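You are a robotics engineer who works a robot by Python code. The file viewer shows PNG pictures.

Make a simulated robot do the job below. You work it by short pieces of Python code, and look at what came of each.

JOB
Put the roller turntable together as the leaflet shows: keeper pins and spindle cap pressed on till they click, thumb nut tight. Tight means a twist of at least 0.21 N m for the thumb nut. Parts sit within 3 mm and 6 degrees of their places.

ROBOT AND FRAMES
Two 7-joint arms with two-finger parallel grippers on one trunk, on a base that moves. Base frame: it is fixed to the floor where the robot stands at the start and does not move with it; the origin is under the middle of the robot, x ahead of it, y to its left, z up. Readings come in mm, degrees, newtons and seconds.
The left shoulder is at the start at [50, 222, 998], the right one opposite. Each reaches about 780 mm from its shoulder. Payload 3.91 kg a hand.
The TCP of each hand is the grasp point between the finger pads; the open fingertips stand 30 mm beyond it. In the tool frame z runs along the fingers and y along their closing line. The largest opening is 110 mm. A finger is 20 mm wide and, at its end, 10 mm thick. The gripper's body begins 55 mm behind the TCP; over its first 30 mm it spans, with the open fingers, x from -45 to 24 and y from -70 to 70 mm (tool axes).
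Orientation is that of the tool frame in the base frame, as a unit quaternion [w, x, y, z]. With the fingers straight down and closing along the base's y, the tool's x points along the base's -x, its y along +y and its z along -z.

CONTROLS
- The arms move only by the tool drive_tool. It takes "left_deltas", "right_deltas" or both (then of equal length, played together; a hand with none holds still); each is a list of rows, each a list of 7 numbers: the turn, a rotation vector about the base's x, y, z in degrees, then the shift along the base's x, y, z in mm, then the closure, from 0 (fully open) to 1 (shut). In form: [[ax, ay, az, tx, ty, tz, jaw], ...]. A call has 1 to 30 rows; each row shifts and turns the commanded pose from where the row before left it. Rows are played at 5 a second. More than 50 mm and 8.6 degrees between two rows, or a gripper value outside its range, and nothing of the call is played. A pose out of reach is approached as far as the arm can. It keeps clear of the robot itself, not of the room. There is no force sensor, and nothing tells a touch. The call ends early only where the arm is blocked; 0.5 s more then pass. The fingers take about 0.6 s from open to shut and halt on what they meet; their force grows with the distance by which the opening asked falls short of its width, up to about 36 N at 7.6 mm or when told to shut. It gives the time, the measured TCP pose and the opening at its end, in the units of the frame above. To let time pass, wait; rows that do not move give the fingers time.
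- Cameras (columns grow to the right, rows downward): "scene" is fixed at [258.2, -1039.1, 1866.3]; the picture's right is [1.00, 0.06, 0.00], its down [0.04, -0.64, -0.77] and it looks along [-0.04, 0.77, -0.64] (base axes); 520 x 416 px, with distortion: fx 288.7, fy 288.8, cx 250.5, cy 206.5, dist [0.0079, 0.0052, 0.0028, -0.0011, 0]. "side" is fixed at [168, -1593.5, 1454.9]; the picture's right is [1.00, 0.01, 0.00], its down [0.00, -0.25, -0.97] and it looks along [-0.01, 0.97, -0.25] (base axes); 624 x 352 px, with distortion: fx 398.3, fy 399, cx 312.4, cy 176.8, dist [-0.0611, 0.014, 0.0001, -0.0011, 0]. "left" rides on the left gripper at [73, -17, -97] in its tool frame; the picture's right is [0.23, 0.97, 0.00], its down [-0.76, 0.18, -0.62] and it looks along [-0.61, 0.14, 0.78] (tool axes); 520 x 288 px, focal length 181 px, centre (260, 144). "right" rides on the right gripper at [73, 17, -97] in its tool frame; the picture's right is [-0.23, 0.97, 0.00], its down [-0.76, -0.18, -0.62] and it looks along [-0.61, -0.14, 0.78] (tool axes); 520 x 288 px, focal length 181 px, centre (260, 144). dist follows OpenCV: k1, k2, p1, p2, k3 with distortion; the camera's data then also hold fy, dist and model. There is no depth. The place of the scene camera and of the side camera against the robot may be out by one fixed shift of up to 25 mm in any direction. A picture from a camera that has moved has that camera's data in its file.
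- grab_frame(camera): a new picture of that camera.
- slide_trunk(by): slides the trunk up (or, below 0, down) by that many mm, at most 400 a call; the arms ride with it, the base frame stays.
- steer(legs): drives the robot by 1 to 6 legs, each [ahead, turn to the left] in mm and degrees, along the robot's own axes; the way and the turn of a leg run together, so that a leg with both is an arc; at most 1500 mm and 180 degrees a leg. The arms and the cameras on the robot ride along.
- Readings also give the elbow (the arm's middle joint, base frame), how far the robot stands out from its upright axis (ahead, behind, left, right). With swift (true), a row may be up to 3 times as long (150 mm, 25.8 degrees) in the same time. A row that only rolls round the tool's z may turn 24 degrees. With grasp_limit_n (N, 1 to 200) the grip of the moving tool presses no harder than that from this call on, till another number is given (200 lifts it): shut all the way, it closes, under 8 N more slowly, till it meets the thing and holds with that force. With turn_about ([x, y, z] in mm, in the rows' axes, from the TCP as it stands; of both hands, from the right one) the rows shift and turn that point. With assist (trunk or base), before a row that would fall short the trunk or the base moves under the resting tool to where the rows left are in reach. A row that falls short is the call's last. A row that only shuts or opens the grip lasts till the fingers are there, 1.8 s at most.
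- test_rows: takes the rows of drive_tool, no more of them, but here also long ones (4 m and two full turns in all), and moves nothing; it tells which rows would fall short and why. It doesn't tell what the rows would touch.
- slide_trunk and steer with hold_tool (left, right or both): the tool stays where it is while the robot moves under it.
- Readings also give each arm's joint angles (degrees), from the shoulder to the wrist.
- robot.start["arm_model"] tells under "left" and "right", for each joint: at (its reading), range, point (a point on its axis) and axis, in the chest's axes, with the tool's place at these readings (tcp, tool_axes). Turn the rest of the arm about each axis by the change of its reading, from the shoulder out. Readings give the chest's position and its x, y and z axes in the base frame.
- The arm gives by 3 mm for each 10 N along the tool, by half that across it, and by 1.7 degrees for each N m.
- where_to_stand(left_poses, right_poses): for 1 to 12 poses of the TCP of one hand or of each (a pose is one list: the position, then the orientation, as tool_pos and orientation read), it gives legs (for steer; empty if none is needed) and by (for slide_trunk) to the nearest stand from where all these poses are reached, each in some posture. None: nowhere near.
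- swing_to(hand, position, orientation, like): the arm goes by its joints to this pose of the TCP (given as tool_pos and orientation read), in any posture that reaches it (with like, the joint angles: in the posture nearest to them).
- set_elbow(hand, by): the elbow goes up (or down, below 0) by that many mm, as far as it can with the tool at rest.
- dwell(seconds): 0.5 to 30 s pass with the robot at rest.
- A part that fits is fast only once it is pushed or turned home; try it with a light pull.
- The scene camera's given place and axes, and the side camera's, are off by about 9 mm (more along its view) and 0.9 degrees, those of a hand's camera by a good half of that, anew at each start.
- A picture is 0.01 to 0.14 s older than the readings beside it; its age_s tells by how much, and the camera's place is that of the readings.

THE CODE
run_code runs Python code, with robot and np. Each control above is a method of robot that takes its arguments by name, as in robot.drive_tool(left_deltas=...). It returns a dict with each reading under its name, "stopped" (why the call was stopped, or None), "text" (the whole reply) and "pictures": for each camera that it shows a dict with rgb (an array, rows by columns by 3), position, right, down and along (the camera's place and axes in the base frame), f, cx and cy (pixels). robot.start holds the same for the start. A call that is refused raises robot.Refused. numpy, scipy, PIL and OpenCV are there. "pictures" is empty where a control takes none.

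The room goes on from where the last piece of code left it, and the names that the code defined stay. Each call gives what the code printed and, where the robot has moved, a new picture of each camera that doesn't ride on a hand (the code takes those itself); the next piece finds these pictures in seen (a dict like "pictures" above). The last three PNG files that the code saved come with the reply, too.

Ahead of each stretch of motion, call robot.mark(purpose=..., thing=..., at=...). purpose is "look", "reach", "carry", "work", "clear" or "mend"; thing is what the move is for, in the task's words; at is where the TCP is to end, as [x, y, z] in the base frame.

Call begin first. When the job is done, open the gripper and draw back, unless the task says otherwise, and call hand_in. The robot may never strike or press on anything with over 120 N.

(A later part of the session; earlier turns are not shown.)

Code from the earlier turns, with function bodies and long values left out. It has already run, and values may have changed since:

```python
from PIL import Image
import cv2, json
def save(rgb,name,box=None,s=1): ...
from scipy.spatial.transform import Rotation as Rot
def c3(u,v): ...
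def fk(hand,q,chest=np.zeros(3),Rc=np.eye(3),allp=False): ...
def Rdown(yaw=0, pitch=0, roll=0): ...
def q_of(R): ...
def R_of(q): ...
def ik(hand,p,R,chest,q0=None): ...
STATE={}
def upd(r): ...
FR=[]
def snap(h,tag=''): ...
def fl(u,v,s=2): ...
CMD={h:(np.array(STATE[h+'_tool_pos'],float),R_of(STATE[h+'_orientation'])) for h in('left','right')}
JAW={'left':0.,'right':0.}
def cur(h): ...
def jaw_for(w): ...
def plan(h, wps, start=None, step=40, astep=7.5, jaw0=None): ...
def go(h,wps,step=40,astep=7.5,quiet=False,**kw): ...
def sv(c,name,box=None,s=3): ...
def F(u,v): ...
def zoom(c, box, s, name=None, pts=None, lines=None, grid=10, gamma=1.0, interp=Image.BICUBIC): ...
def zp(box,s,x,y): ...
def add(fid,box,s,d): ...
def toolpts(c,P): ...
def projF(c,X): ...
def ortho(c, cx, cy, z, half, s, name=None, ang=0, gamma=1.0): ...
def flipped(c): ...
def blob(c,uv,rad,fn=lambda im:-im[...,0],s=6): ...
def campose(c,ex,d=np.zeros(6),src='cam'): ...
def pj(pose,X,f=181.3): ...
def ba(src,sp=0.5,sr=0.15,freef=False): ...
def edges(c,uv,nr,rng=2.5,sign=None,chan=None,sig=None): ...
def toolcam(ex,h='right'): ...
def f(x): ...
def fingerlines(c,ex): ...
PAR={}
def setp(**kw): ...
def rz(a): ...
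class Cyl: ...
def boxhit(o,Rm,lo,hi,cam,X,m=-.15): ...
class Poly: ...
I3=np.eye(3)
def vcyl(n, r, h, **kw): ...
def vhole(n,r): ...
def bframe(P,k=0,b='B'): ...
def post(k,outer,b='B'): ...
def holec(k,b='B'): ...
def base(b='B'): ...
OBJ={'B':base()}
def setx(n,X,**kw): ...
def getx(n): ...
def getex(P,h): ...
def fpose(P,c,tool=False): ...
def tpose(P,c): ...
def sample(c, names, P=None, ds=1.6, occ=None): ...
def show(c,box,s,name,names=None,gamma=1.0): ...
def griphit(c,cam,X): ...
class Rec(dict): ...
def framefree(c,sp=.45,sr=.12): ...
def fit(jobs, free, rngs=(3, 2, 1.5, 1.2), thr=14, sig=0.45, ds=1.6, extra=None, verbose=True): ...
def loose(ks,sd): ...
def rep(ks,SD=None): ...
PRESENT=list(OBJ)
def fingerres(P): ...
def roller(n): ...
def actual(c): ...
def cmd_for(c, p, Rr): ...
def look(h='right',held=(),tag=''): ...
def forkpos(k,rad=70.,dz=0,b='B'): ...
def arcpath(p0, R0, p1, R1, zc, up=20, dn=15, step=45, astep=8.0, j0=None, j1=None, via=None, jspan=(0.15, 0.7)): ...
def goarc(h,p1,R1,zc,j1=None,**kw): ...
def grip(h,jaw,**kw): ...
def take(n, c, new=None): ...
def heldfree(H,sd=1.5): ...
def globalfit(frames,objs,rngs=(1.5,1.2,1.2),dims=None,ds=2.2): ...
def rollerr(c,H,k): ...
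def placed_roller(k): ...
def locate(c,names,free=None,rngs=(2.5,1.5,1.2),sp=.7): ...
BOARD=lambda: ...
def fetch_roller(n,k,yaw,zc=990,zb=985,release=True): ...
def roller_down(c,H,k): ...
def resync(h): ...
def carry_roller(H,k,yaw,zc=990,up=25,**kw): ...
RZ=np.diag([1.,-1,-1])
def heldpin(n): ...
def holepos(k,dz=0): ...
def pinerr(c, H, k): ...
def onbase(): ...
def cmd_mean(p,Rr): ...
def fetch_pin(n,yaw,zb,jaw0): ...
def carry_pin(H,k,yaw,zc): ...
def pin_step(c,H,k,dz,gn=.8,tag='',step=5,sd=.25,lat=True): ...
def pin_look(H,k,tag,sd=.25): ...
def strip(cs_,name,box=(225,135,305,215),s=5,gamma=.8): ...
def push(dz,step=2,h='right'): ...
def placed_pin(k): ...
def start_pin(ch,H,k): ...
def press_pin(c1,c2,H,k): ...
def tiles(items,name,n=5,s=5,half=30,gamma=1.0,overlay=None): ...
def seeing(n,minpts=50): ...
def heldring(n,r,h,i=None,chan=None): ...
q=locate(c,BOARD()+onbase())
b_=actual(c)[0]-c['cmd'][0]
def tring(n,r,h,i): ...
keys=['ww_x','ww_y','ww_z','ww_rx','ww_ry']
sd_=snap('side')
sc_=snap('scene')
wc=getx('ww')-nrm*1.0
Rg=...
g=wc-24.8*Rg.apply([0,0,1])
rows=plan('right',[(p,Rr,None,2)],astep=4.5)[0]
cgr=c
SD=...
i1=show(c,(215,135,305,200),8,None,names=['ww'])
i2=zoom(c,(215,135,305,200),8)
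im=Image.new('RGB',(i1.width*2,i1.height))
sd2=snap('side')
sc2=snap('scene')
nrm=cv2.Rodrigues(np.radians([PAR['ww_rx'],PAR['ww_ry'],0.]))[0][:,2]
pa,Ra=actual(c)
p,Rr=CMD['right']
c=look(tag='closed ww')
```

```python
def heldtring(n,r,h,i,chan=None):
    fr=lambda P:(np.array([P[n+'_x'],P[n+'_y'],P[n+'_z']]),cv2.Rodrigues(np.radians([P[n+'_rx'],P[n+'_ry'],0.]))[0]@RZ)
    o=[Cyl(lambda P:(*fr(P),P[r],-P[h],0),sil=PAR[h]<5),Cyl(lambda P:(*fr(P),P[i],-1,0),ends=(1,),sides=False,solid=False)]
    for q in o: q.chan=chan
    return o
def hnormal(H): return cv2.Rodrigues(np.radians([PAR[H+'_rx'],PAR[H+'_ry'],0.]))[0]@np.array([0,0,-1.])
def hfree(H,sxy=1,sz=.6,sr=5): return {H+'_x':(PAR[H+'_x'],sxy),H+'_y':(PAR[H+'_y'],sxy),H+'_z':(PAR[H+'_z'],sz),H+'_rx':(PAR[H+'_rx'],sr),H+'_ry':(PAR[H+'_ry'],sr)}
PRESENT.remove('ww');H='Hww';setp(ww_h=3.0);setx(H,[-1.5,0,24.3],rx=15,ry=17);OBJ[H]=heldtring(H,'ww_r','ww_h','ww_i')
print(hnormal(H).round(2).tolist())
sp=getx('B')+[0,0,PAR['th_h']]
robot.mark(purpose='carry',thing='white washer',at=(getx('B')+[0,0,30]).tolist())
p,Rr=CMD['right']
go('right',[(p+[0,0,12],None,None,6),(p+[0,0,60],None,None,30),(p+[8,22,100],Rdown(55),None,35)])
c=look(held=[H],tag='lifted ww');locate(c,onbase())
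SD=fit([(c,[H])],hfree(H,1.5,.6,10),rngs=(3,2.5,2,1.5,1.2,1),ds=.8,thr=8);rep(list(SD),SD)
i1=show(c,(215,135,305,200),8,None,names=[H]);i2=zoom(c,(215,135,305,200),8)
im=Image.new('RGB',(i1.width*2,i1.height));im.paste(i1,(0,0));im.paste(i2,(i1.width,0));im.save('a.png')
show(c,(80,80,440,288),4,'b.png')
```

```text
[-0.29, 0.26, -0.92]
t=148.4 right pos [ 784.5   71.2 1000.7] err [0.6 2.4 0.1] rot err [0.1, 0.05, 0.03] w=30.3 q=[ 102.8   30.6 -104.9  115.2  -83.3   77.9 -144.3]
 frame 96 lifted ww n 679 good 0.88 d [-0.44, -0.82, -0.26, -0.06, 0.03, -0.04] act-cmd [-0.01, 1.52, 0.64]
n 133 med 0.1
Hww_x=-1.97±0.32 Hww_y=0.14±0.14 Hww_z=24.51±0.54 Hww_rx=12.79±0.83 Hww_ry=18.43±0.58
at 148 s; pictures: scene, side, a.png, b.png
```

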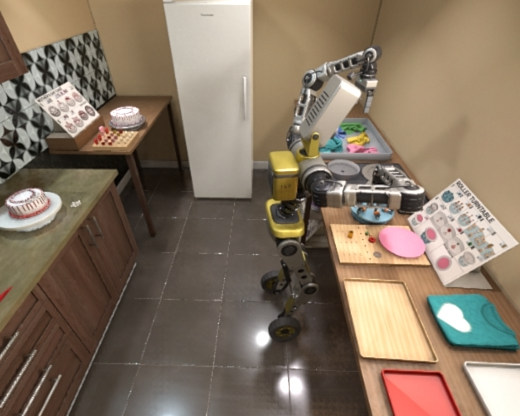

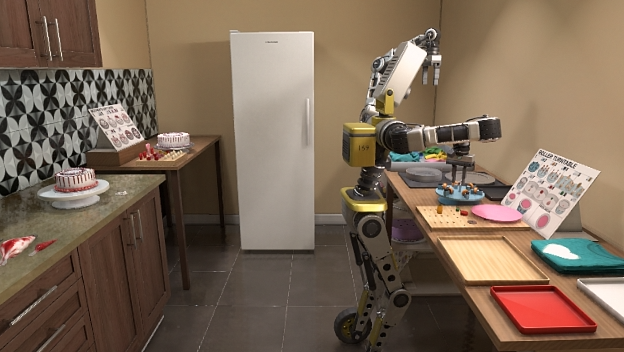

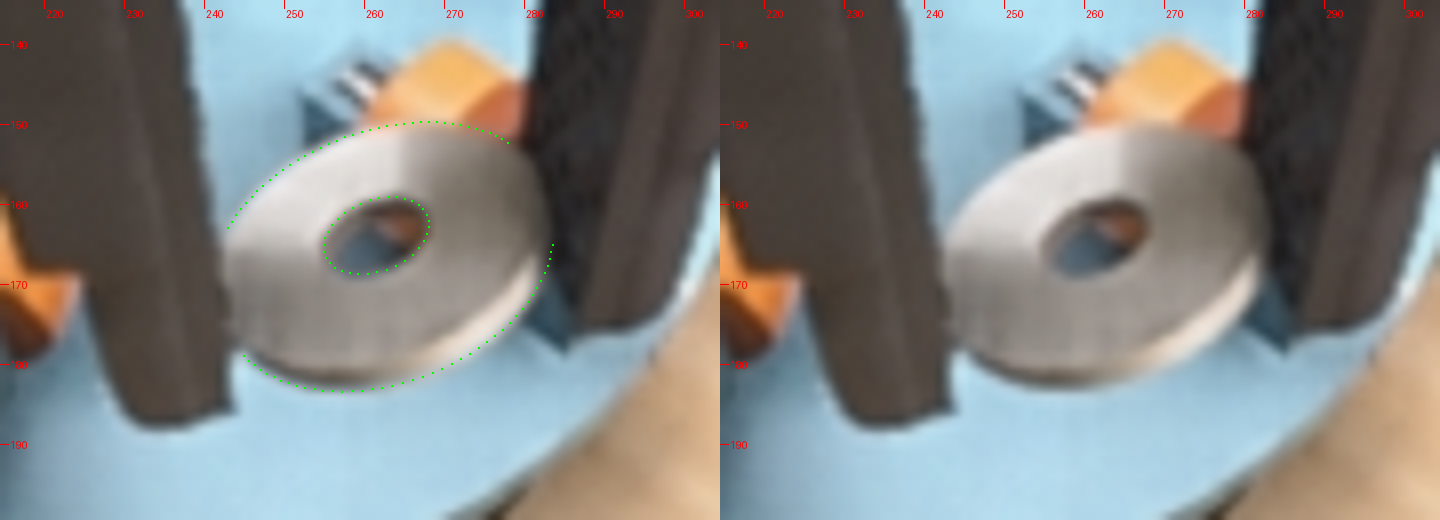

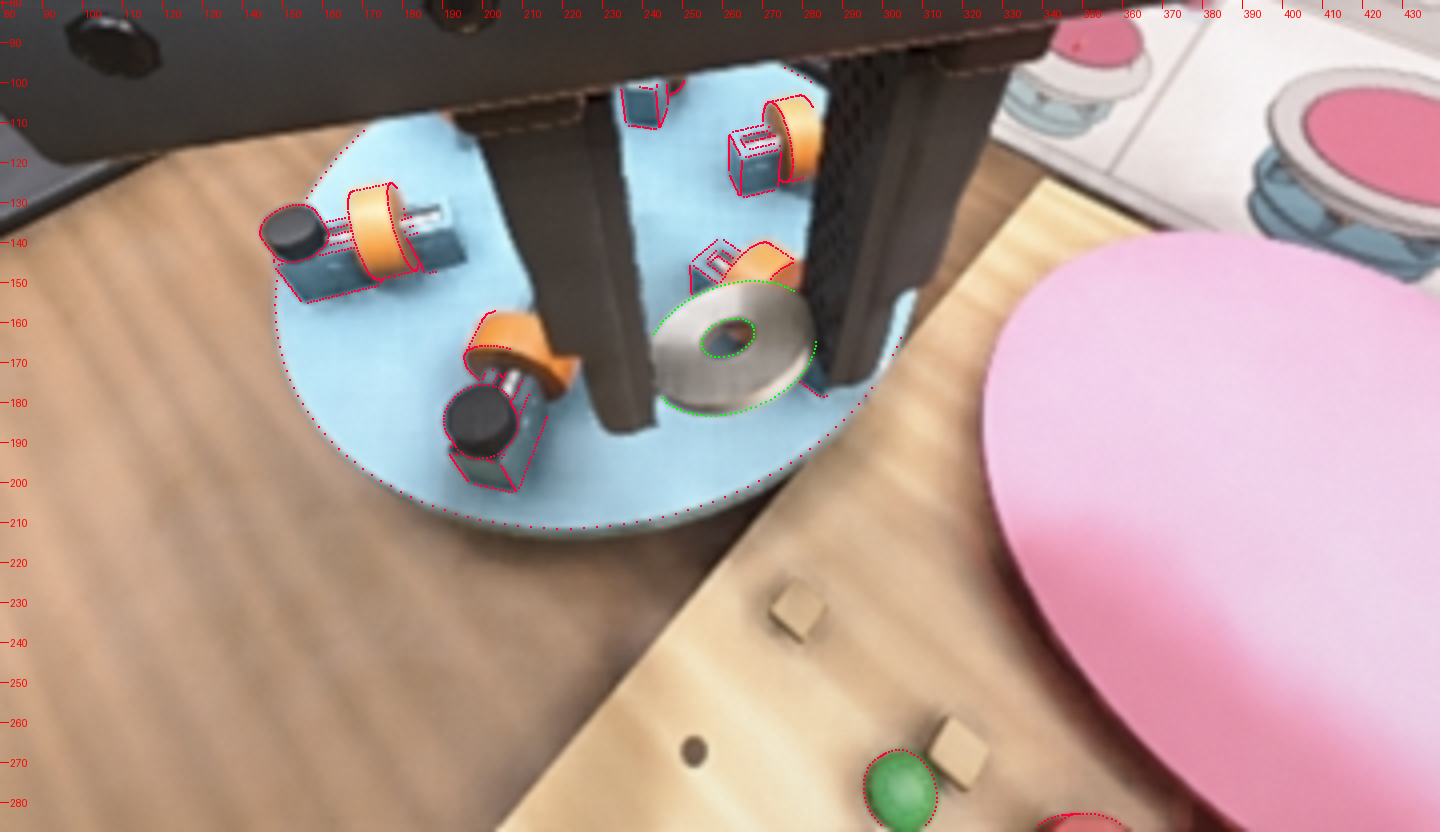

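```python
def levelR(H,yaw):
    R0=Rdown(yaw);n=R0.apply(hnormal(H));ax=np.cross(n,[0,0,1.]);return Rot.from_rotvec(ax/np.linalg.norm(ax)*np.arccos(n[2]))*R0
def ringerr(c,H,h):
    # centre of the ring's underside against the spindle's axis; z absolute
    pa,Ra=actual(c);n=hnormal(H);X=pa+Ra.apply(getx(H)-n*PAR[h]);nw=Ra.apply(n)
    return np.r_[X[:2]-getx('B')[:2],X[2]],np.degrees(nw[:2])
Rl=levelR(H,20);tgt=sp+[0,0,9]-Rl.apply(getx(H)-hnormal(H)*3)
p,Rr=cmd_mean(tgt,Rl)
W=arcpath(*CMD['right'],p,Rr,1008,up=0,dn=6)
print(robot.test_rows(right_deltas=plan('right',W+[(p-[0,0,55],Rr)],astep=8.5)[0])['text'],p)
go('right',W,astep=8.5)
def ring_look(H,h,tag,names=None,hf=(.3,.3,2)):
    c=look(held=[H],tag=tag);locate(c,(names or onbase())+[H],hfree(H,*hf));d,t=ringerr(c,H,h)
    print('  ',tag,'held',np.round(getx(H),2).tolist(),round(PAR[H+'_rx'],1),round(PAR[H+'_ry'],1),'err',np.round(d,2).tolist(),'tilt',t,'w',c['w']);return c
ch=ring_look(H,'ww_h','hover ww')
show(ch,(110,90,420,288),5,'a.png')
```

```text
every row is in reach [825.9 161.4 992. ]
t=150.2 right pos [825.5 162.7 991.7] err [-0.4  1.3 -0.3] rot err [0.16, 0.13, 0.11] w=30.3 q=[  96.9   23.8 -103.9  110.  -103.4   60.5 -100.8]
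 frame 97 hover ww n 1089 good 0.78 d [-0.16, 0.15, -0.18, -0.09, 0.17, -0.01] act-cmd [-0.61, 2.11, -0.91]
   hover ww held [-2.06, 0.21, 24.51] 13.9 18.0 err [0.02, 1.47, 966.08] tilt [-0.4  0.8] w 30.3
at 150 s; pictures: scene, side, a.png
```

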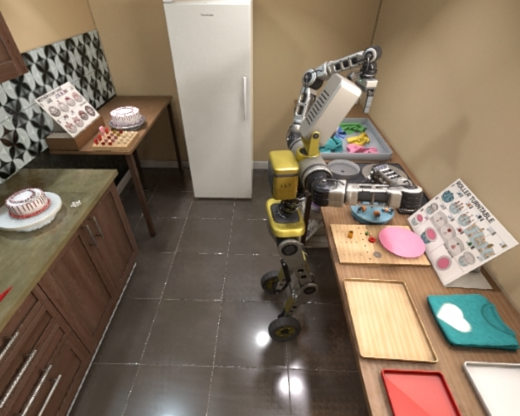

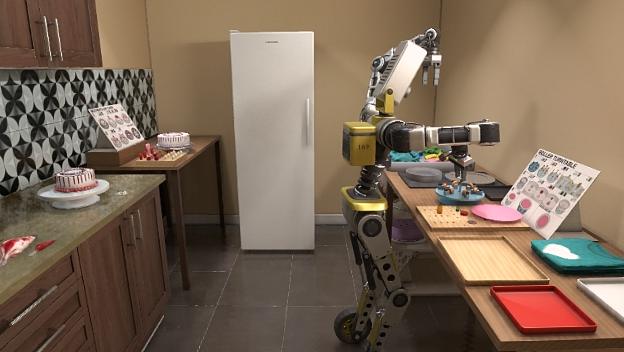

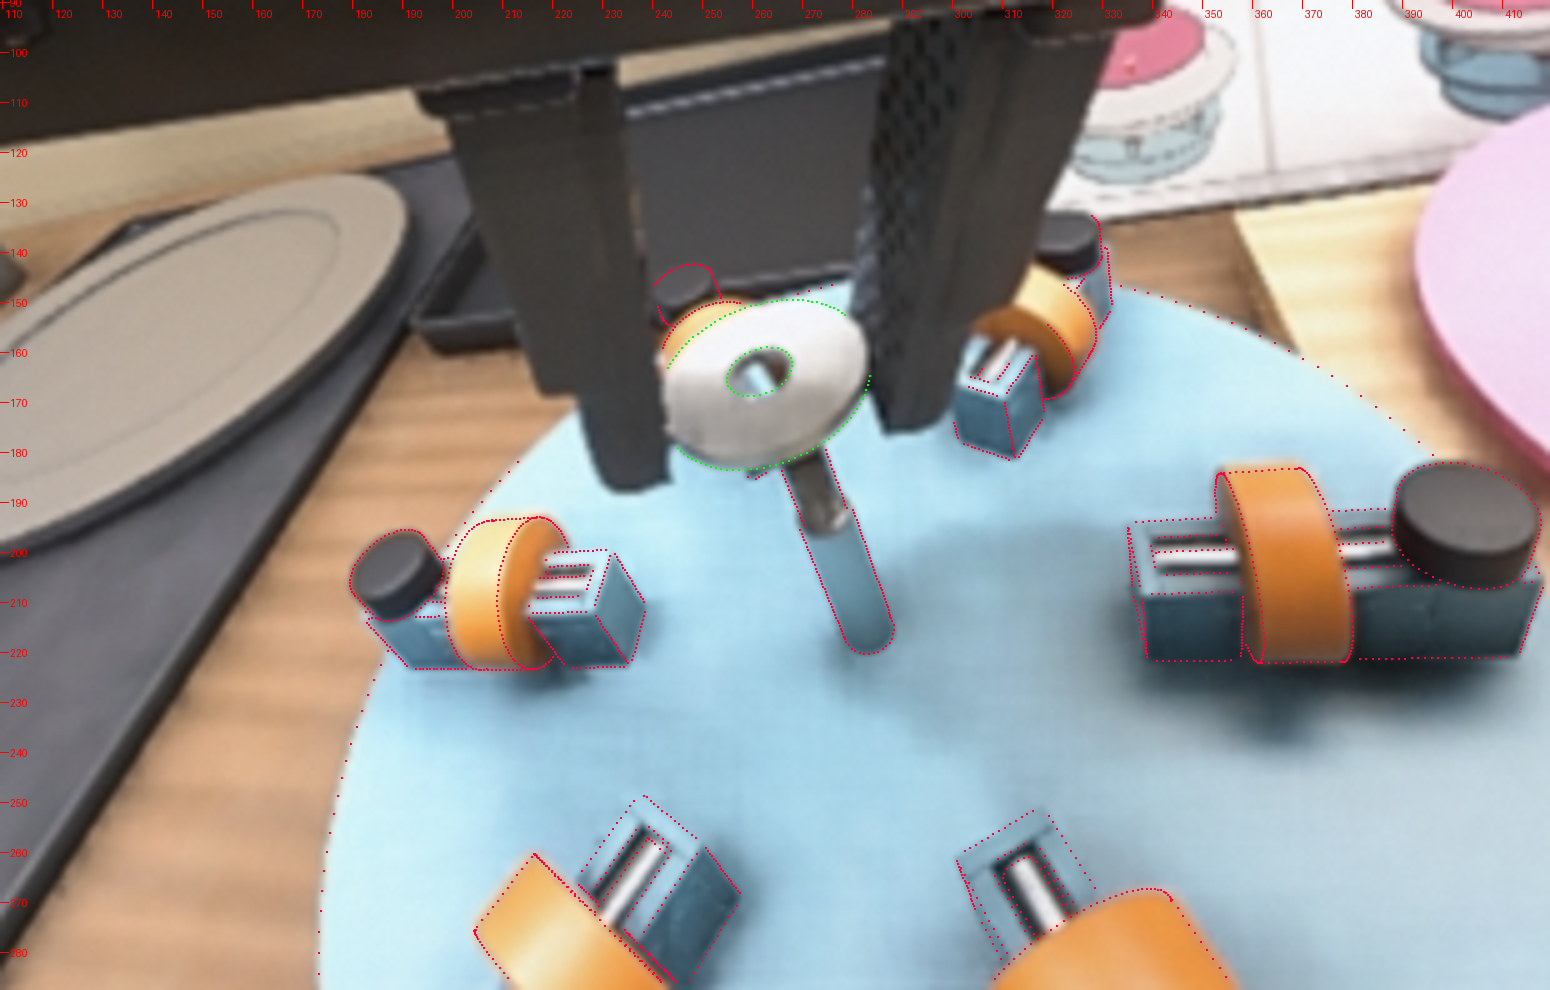

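```python
def ring_step(c,H,h,z,gn=.8,tag='',step=6,names=None,hf=(.3,.3,2)):
    d,_=ringerr(c,H,h);pc,Rc=c['cmd'];dp=np.r_[-d[:2]*gn,z-d[2]]
    W=[(pc+[dp[0],dp[1],-.7],Rc)] if np.hypot(*dp[:2])>.15 else []
    go('right',W+[(pc+dp,Rc,None,step)],quiet=True)
    return ring_look(H,h,tag,names,hf)
c1_=ring_step(ch,H,'ww_h',940,.85,'on thread')
strip([ch,c1_],'a.png',box=(220,120,310,210),s=8)
```

```text
frame 98 on thread n 1042 good 0.76 d [0.01, -0.0, 0.08, -0.1, 0.19, -0.05] act-cmd [0.22, 0.48, -0.65]
   on thread held [-2.1, 0.14, 24.49] 14.2 17.9 err [0.92, -1.5, 940.27] tilt [-0.6  1.2] w 30.3
at 152 s; pictures: scene, side, a.png
```

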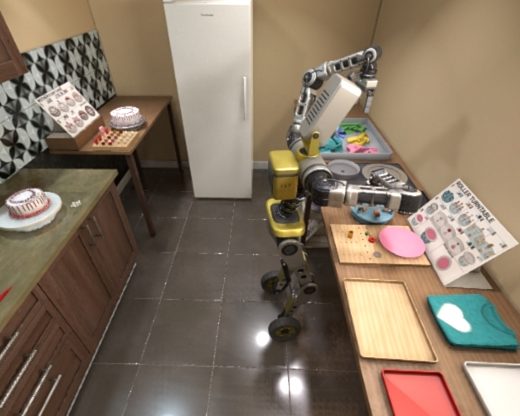

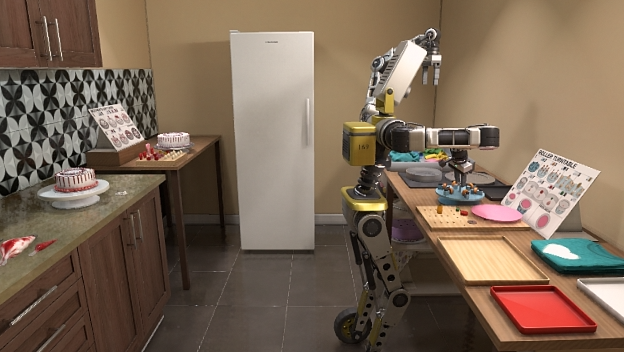

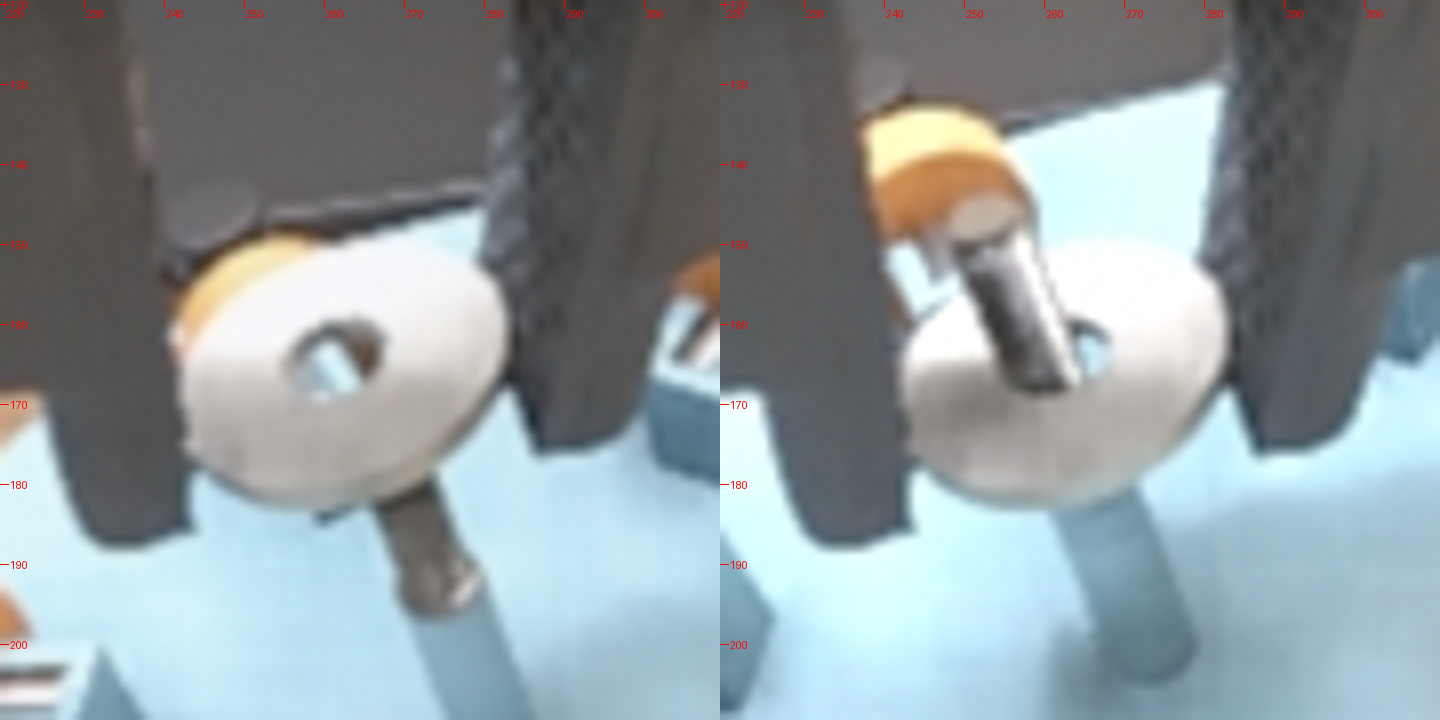

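```python
c2_=ring_step(c1_,H,'ww_h',937.5,.7,'centred',step=3)
strip([c1_,c2_],'a.png',box=(220,120,310,210),s=8)
```

```text
frame 99 centred n 1053 good 0.74 d [0.04, -0.37, -0.64, -0.04, 0.04, -0.09] act-cmd [0.74, 0.44, -0.02]
   centred held [-2.11, 0.15, 24.51] 13.8 18.0 err [0.81, -0.47, 938.11] tilt [-0.5  0.9] w 30.3
at 152 s; pictures: scene, side, a.png
```

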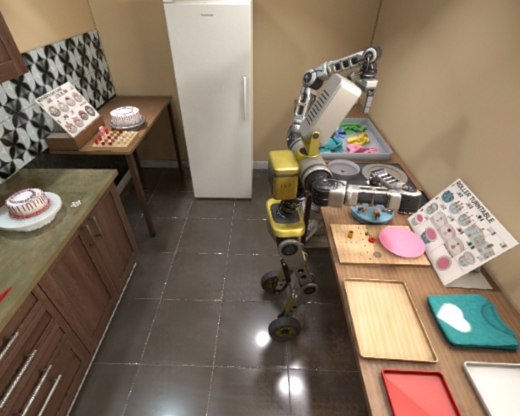

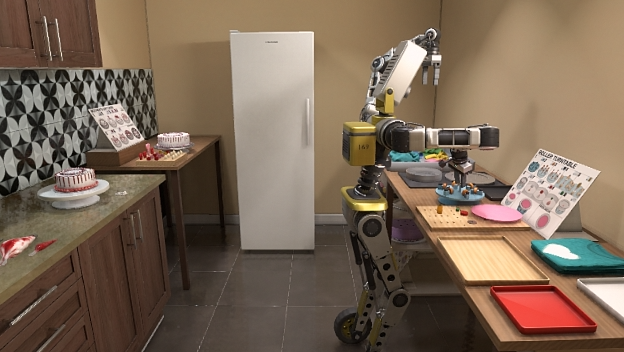

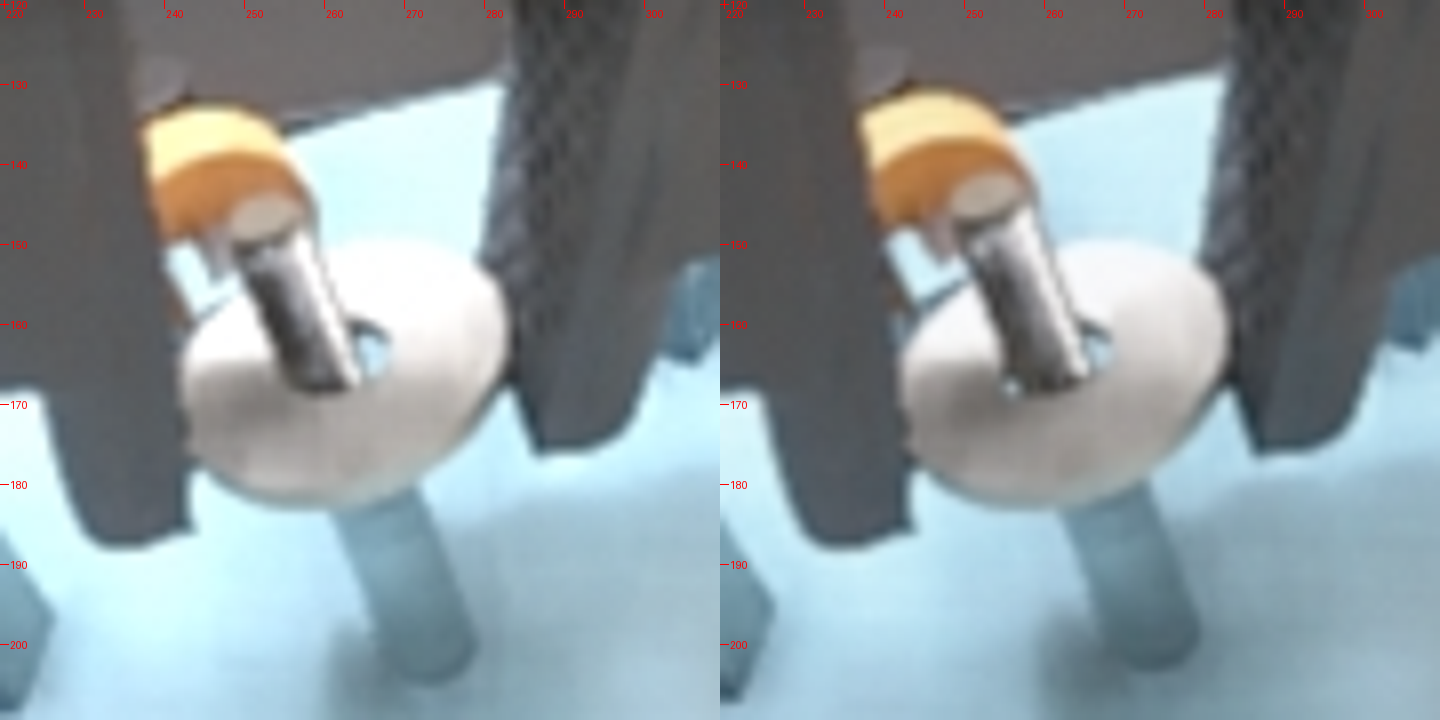

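```python
c3r=ring_step(c2_,H,'ww_h',929,1.0,'past shoulder',step=3,hf=(.4,.4,6))
strip([c2_,c3r],'a.png',box=(220,120,310,210),s=8)
```

```text
frame 100 past shoulder n 1038 good 0.7 d [0.31, -0.58, 0.11, -0.15, 0.1, 0.03] act-cmd [0.89, 0.72, 0.47]
   past shoulder held [-2.15, 0.19, 24.53] 13.3 16.9 err [0.2, 0.4, 929.49] tilt [-1.3 -0. ] w 30.2
at 153 s; pictures: scene, side, a.png
```

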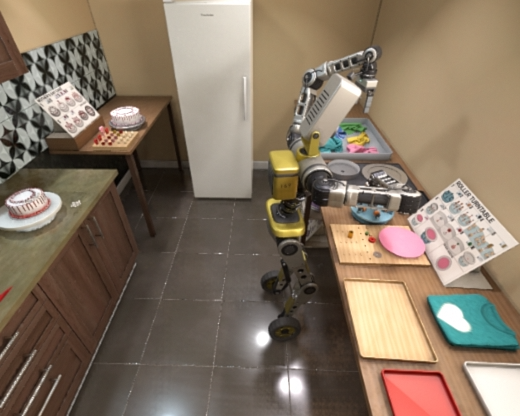

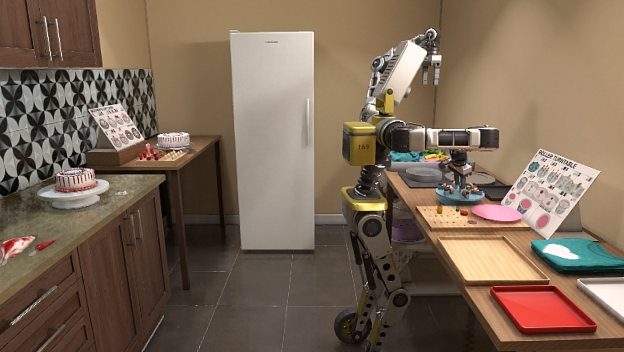

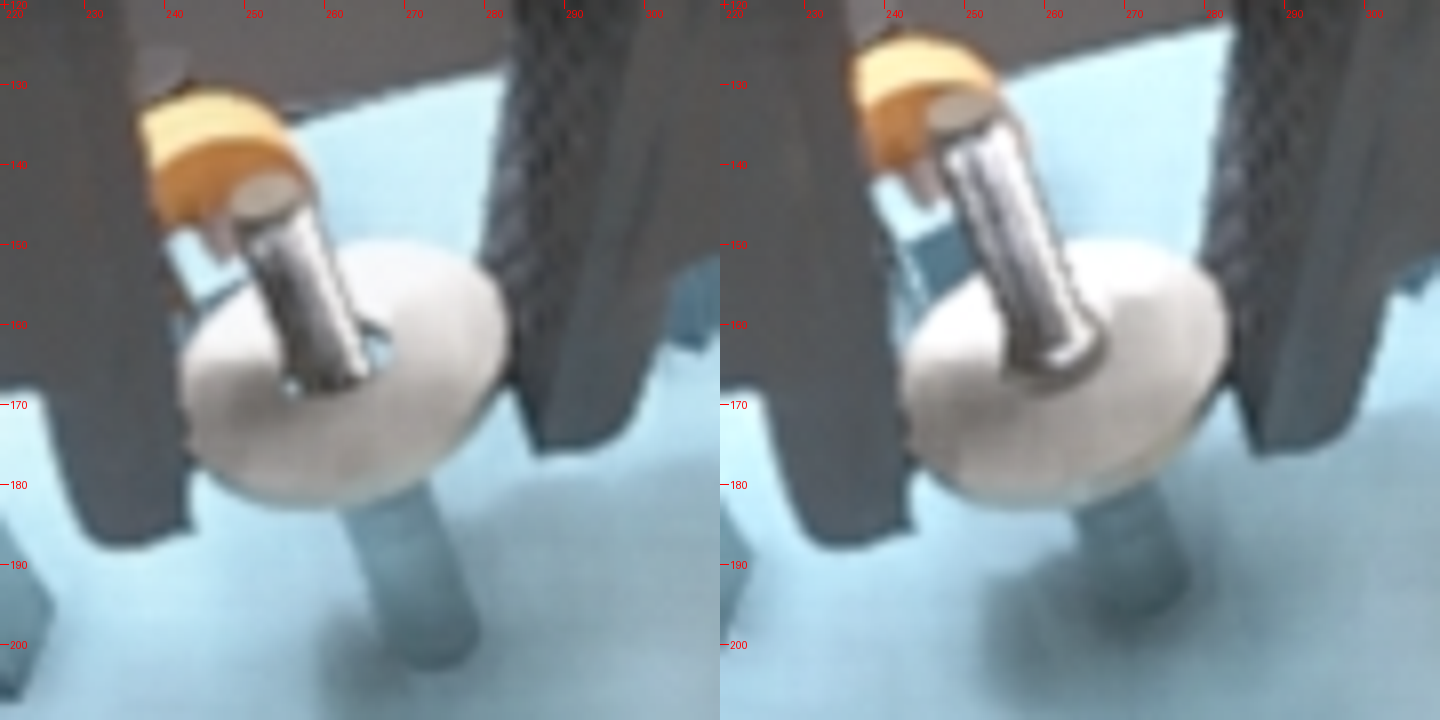

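```python
pa,Ra=actual(c3r)
low=min((pa+Ra.apply([x,y,30]))[2] for x in(-10,10) for y in(-29.5,29.5));print('lowest corner',low)
dz=low-(getx('B')[2]-PAR['p_h'])-2.0
p,Rr=CMD['right'];go('right',[(p+[-.1,-.2,-dz],Rr,None,5)],quiet=True)
c4r=ring_look(H,'ww_h','down',hf=(.4,.4,6))
robot.mark(purpose='clear',thing='white washer',at=(CMD['right'][0]+[0,0,65]).tolist())
grip('right',jaw_for(38),quiet=True)
def onspindle(n,r,h,i=None):
    fr=lambda P:(np.array([P['B_x']+P.get(n+'_dx',0),P['B_y']+P.get(n+'_dy',0),P[n+'_top']]),I3)
    o=[Cyl(lambda P:(*fr(P),P[r],-P[h],0),sil=PAR[h]<5)]
    if i: o.append(Cyl(lambda P:(*fr(P),P[i],-1,0),ends=(1,),sides=False,solid=False))
    return o
PAR['Sww_top']=getx('B')[2]-PAR['p_h']+3;OBJ['Sww']=onspindle('Sww','ww_r','ww_h');PRESENT.append('Sww')
c=look(tag='ww released');locate(c,onbase())
strip([c4r,c],'a.png',box=(220,110,310,210),s=8);show(c,(200,110,330,220),8,'b.png')
```

```text
lowest corner 917.187770299302
 frame 101 down n 1009 good 0.69 d [-0.46, 0.53, -0.21, -0.03, 0.11, -0.05] act-cmd [0.66, 0.67, 0.16]
   down held [-2.49, 0.25, 24.34] 14.6 16.2 err [0.15, 0.2, 913.4] tilt [-2.3  0.9] w 29.7
 frame 102 ww released n 1023 good 0.69 d [-0.46, 0.55, -0.32, -0.05, 0.11, -0.06] act-cmd [0.55, 0.64, -0.15]
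at 155 s; pictures: scene, side, a.png, b.png
```

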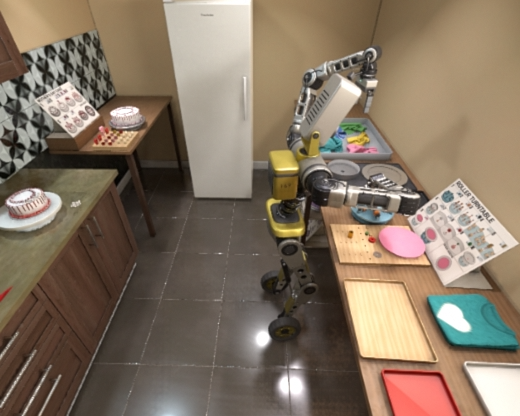

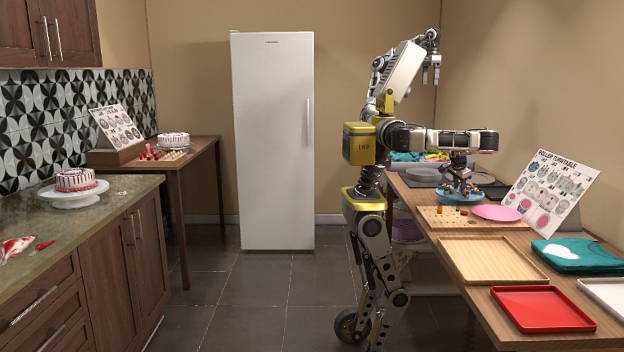

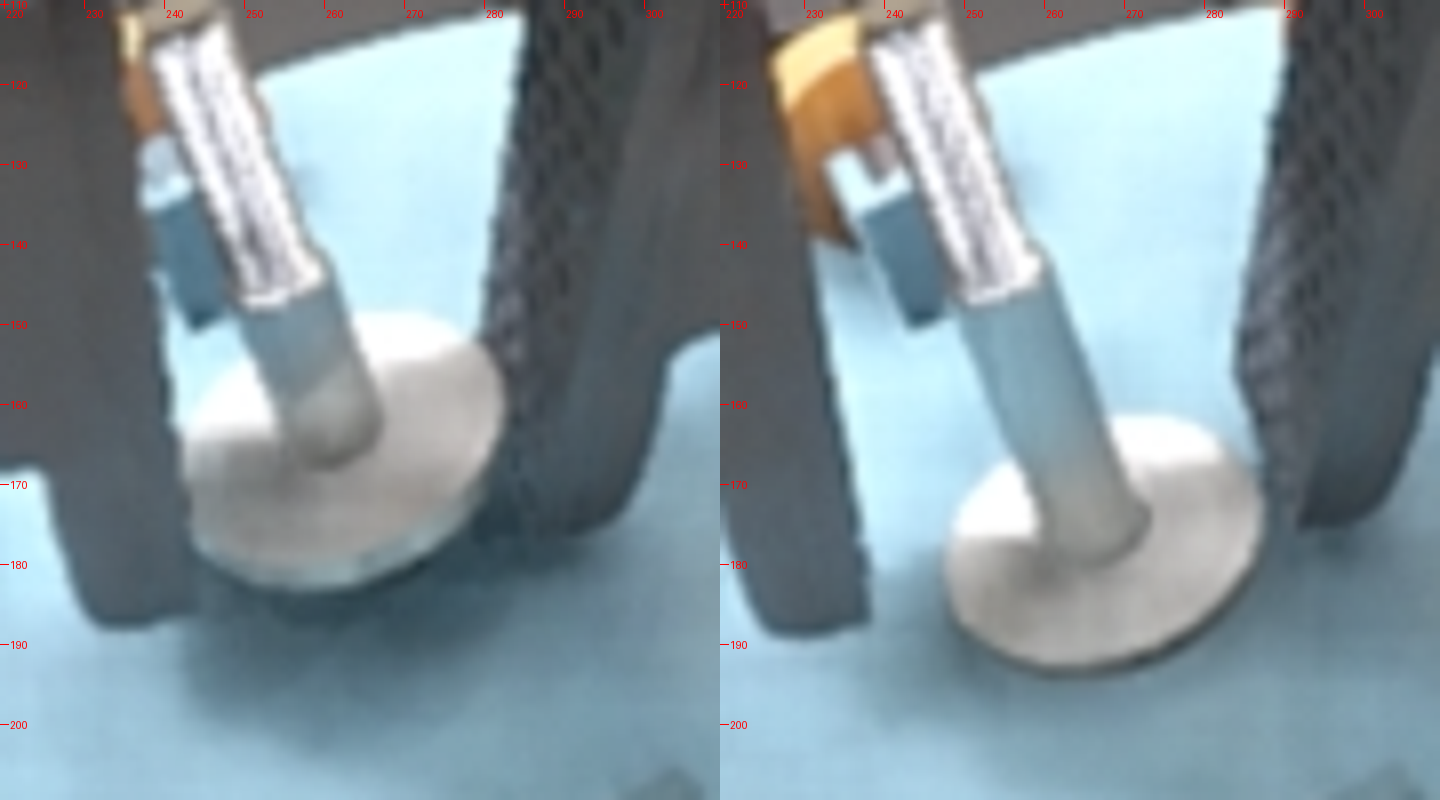

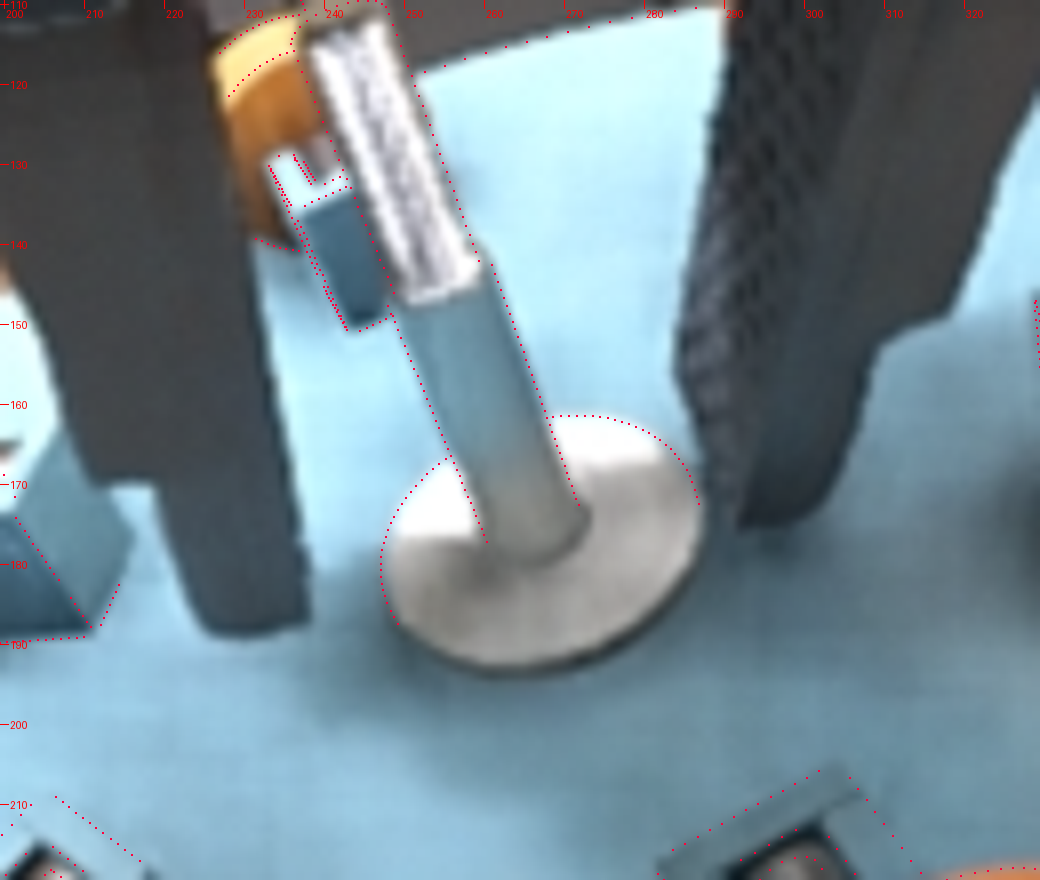

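```python
BIAS=np.array([-.6,.6,.8])
yaw=0;g=getx('sleeve')+[0,0,10]
robot.mark(purpose='reach',thing='sleeve',at=g.tolist())
p,Rr=cmd_mean(g,Rdown(yaw))
W=arcpath(*CMD['right'],p+[0,0,30],Rr,1012,up=66,dn=10,j0=JAW['right'],j1=jaw_for(31))
t=robot.test_rows(right_deltas=plan('right',W+[(p,Rr)],astep=8.5)[0])['text'];print(t);assert 'every row' in t
go('right',W,astep=8.5)
c=look(tag='pre sleeve');q=locate(c,BOARD()+onbase());assert q>.6
b_=actual(c)[0]-c['cmd'][0];p=g-(.5*b_+.5*BIAS)
go('right',[(p,Rr,None,10)],quiet=True)
c=look(tag='grasp sleeve');locate(c,BOARD()+onbase());print('grasp off',Rdown(yaw).inv().apply(actual(c)[0]-g))
show(c,(120,90,420,288),5,'b.png');cgr=c
```

```text
right hand would fall short: row 8 (row 8: joint 4 at its end (1 is at the shoulder); short by 14.0 mm and 1.0 degrees; another posture of the arm reaches the last pose; with assist the robot looks for a place from which the rows are in reach)
Traceback (most recent call last):
  File "code63", line 7, in <module>
    t=robot.test_rows(right_deltas=plan('right',W+[(p,Rr)],astep=8.5)[0])['text'];print(t);assert 'every row' in t
                                                                                                  ^^^^^^^^^^^^^^^^
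AssertionError
at 155 s; pictures: scene, side
```

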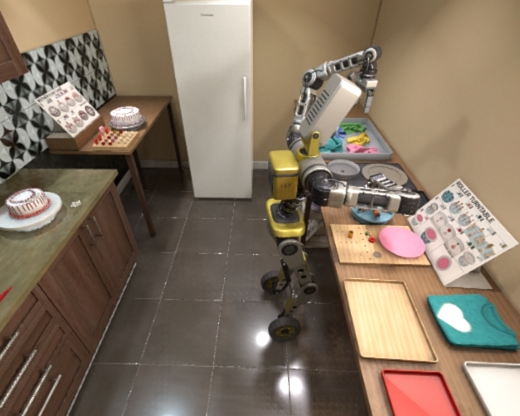

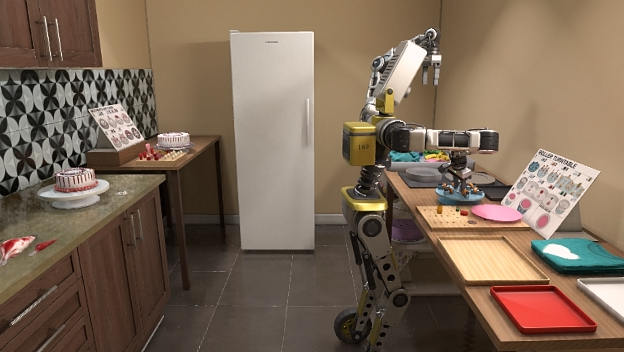

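```python
p0,R0=CMD['right']
W=[(p0+[0,0,66],R0,None,35),(np.array([785,110,1012.]),Rdown(10,6),jaw_for(34),45),(np.array([725,35,995.]),Rr,jaw_for(31),49),(p+[6,8,52],Rr,None,45),(p+[0,0,30],Rr,None,25)]
t=robot.test_rows(right_deltas=plan('right',W+[(p,Rr)],astep=8.5)[0])['text'];print(t);assert 'every row' in t
go('right',W,astep=8.5)
c=look(tag='pre sleeve');q=locate(c,BOARD()+onbase());assert q>.6
b_=actual(c)[0]-c['cmd'][0];p=g-(.5*b_+.5*BIAS)
go('right',[(p,Rr,None,10)],quiet=True)
c=look(tag='grasp sleeve');locate(c,BOARD()+onbase());print('grasp off',Rdown(yaw).inv().apply(actual(c)[0]-g))
show(c,(120,90,420,288),5,'b.png');cgr=c
```

```text
every row is in reach
t=157.6 right pos [682.4 -23.2 940.2] err [ 1.5  0.6 -0.6] rot err [0.07, 0.21, 0.11] w=31.6 q=[  97.4   48.4 -116.4  143.  -103.7   73.7  -76.4]
 frame 103 pre sleeve n 570 good 0.8 d [0.41, -0.13, 0.23, -0.02, 0.07, -0.04] act-cmd [1.38, 0.96, 0.5]
 frame 104 grasp sleeve n 376 good 0.84 d [-0.13, 0.09, -0.08, 0.01, -0.0, -0.04] act-cmd [0.62, 0.88, 1.93]
grasp off [-0.2  0.1 -1.3]
at 159 s; pictures: scene, side, b.png
```

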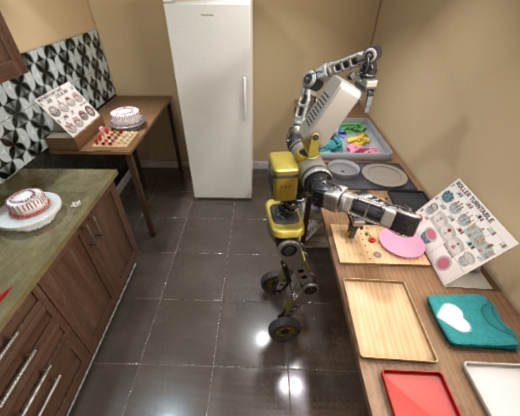

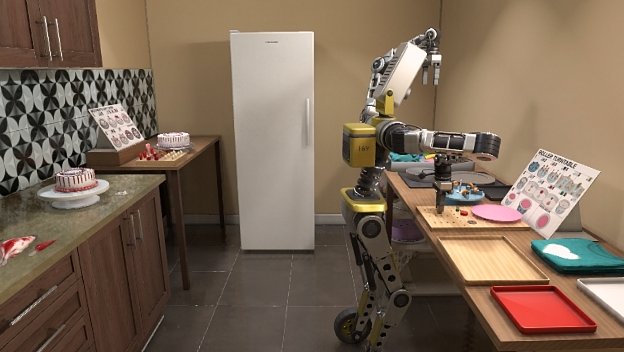

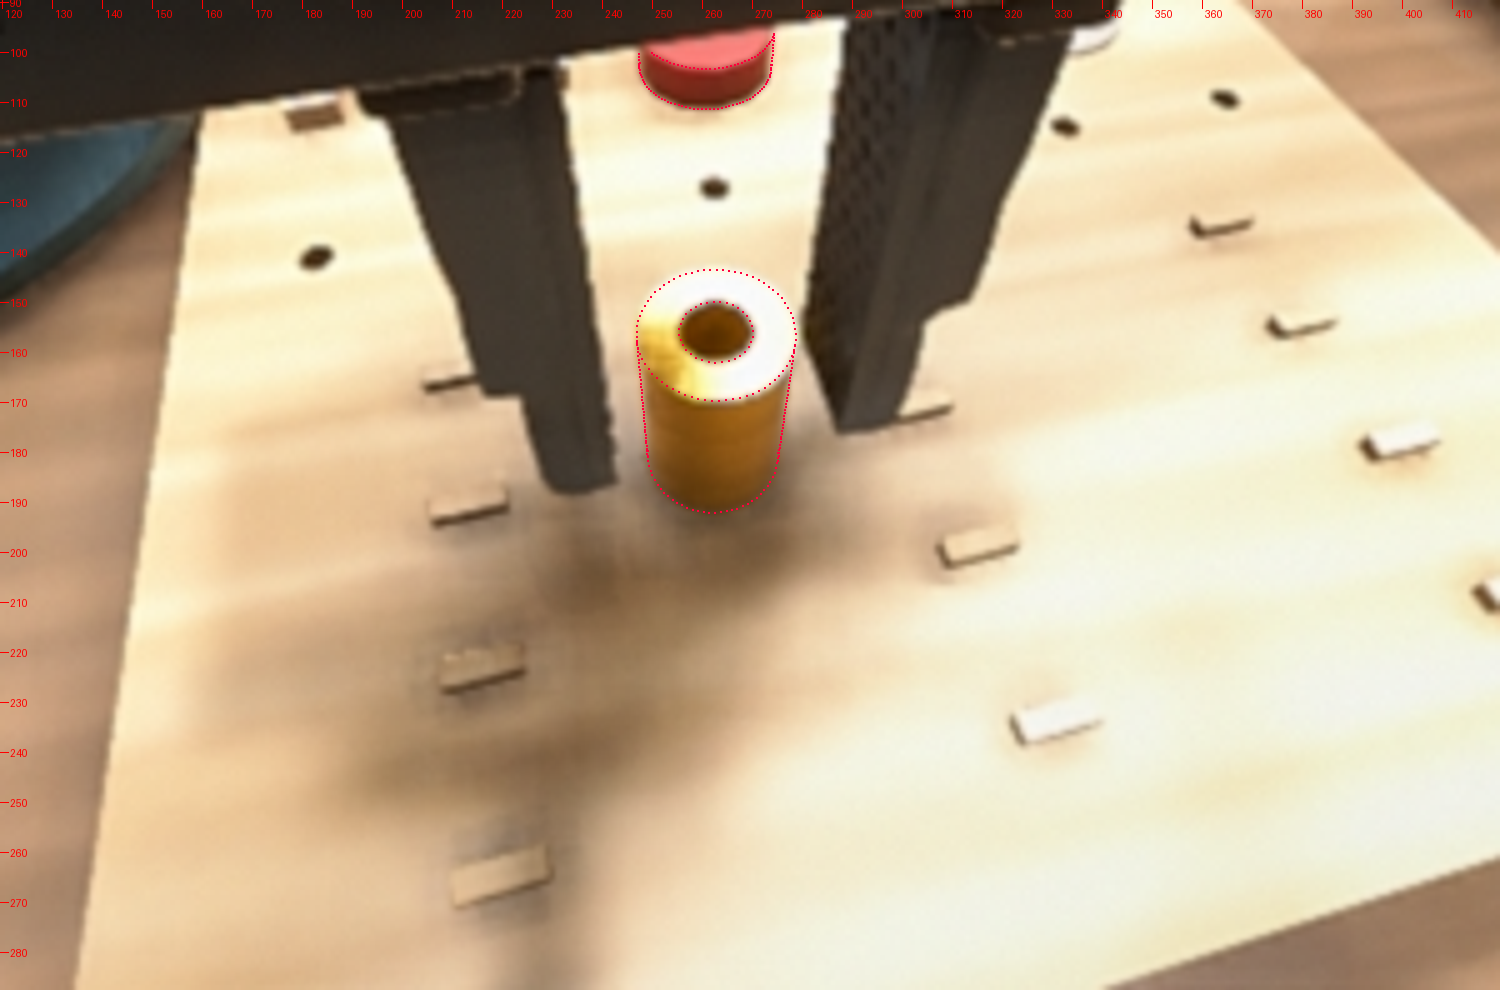

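```python
grip('right',1.0,grasp_limit_n=12);assert 20<STATE['right_grip_width']<22.5
H=take('sleeve',cgr);PAR[H+'_rx']=PAR[H+'_ry']=0.;OBJ[H]=heldtring(H,'sl_r','sl_h','sl_i');print(getx(H))
tgt=sp+[0,0,8]-Rdown(0).apply(getx(H)+[0,0,PAR['sl_h']])
robot.mark(purpose='carry',thing='sleeve',at=(tgt-[0,0,65]).tolist())
p,Rr=cmd_mean(tgt,Rdown(0));p0,_=CMD['right']
W=[(p0+[0,0,22],Rr,None,22),(p0+[12,16,56],Rr),(np.array([755,72,1008.]),Rr,None,49),(p+[-15,-19,12],Rr,None,49),(p+[0,0,8],Rr),(p,Rr)]
go('right',W,astep=8.5)
ch=ring_look(H,'sl_h','hover sleeve',names=onbase()+['Sww'],hf=(.5,.5,1.5))
show(ch,(130,100,400,270),5.5,'a.png')
```

```text
t=159.8 right pos [683.  -23.  911.9] err [3.1 1.  1. ] rot err [-0.05, 0.21, 0.11] w=21.5 q=[  94.9   47.  -120.   141.4 -108.9   71.2  -75. ]
[ 0.2  0.  11.3]
t=162.3 right pos [ 832.9  170.6 1012.4] err [-0.2  0.8  0.4] rot err [-0.05, 0.21, 0.11] w=21.2 q=[ 100.4   10.5 -102.    88.2  -79.    80.6  -96. ]
 frame 105 hover sleeve n 1177 good 0.81 d [0.56, 0.1, 0.12, 0.0, 0.01, 0.0] act-cmd [0.1, 1.94, 1.16]
   hover sleeve held [0.58, -0.11, 11.53] -0.1 -0.1 err [0.11, 1.16, 967.2] tilt [0.2 0.1] w 21.2
at 162 s; pictures: scene, side, a.png
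```

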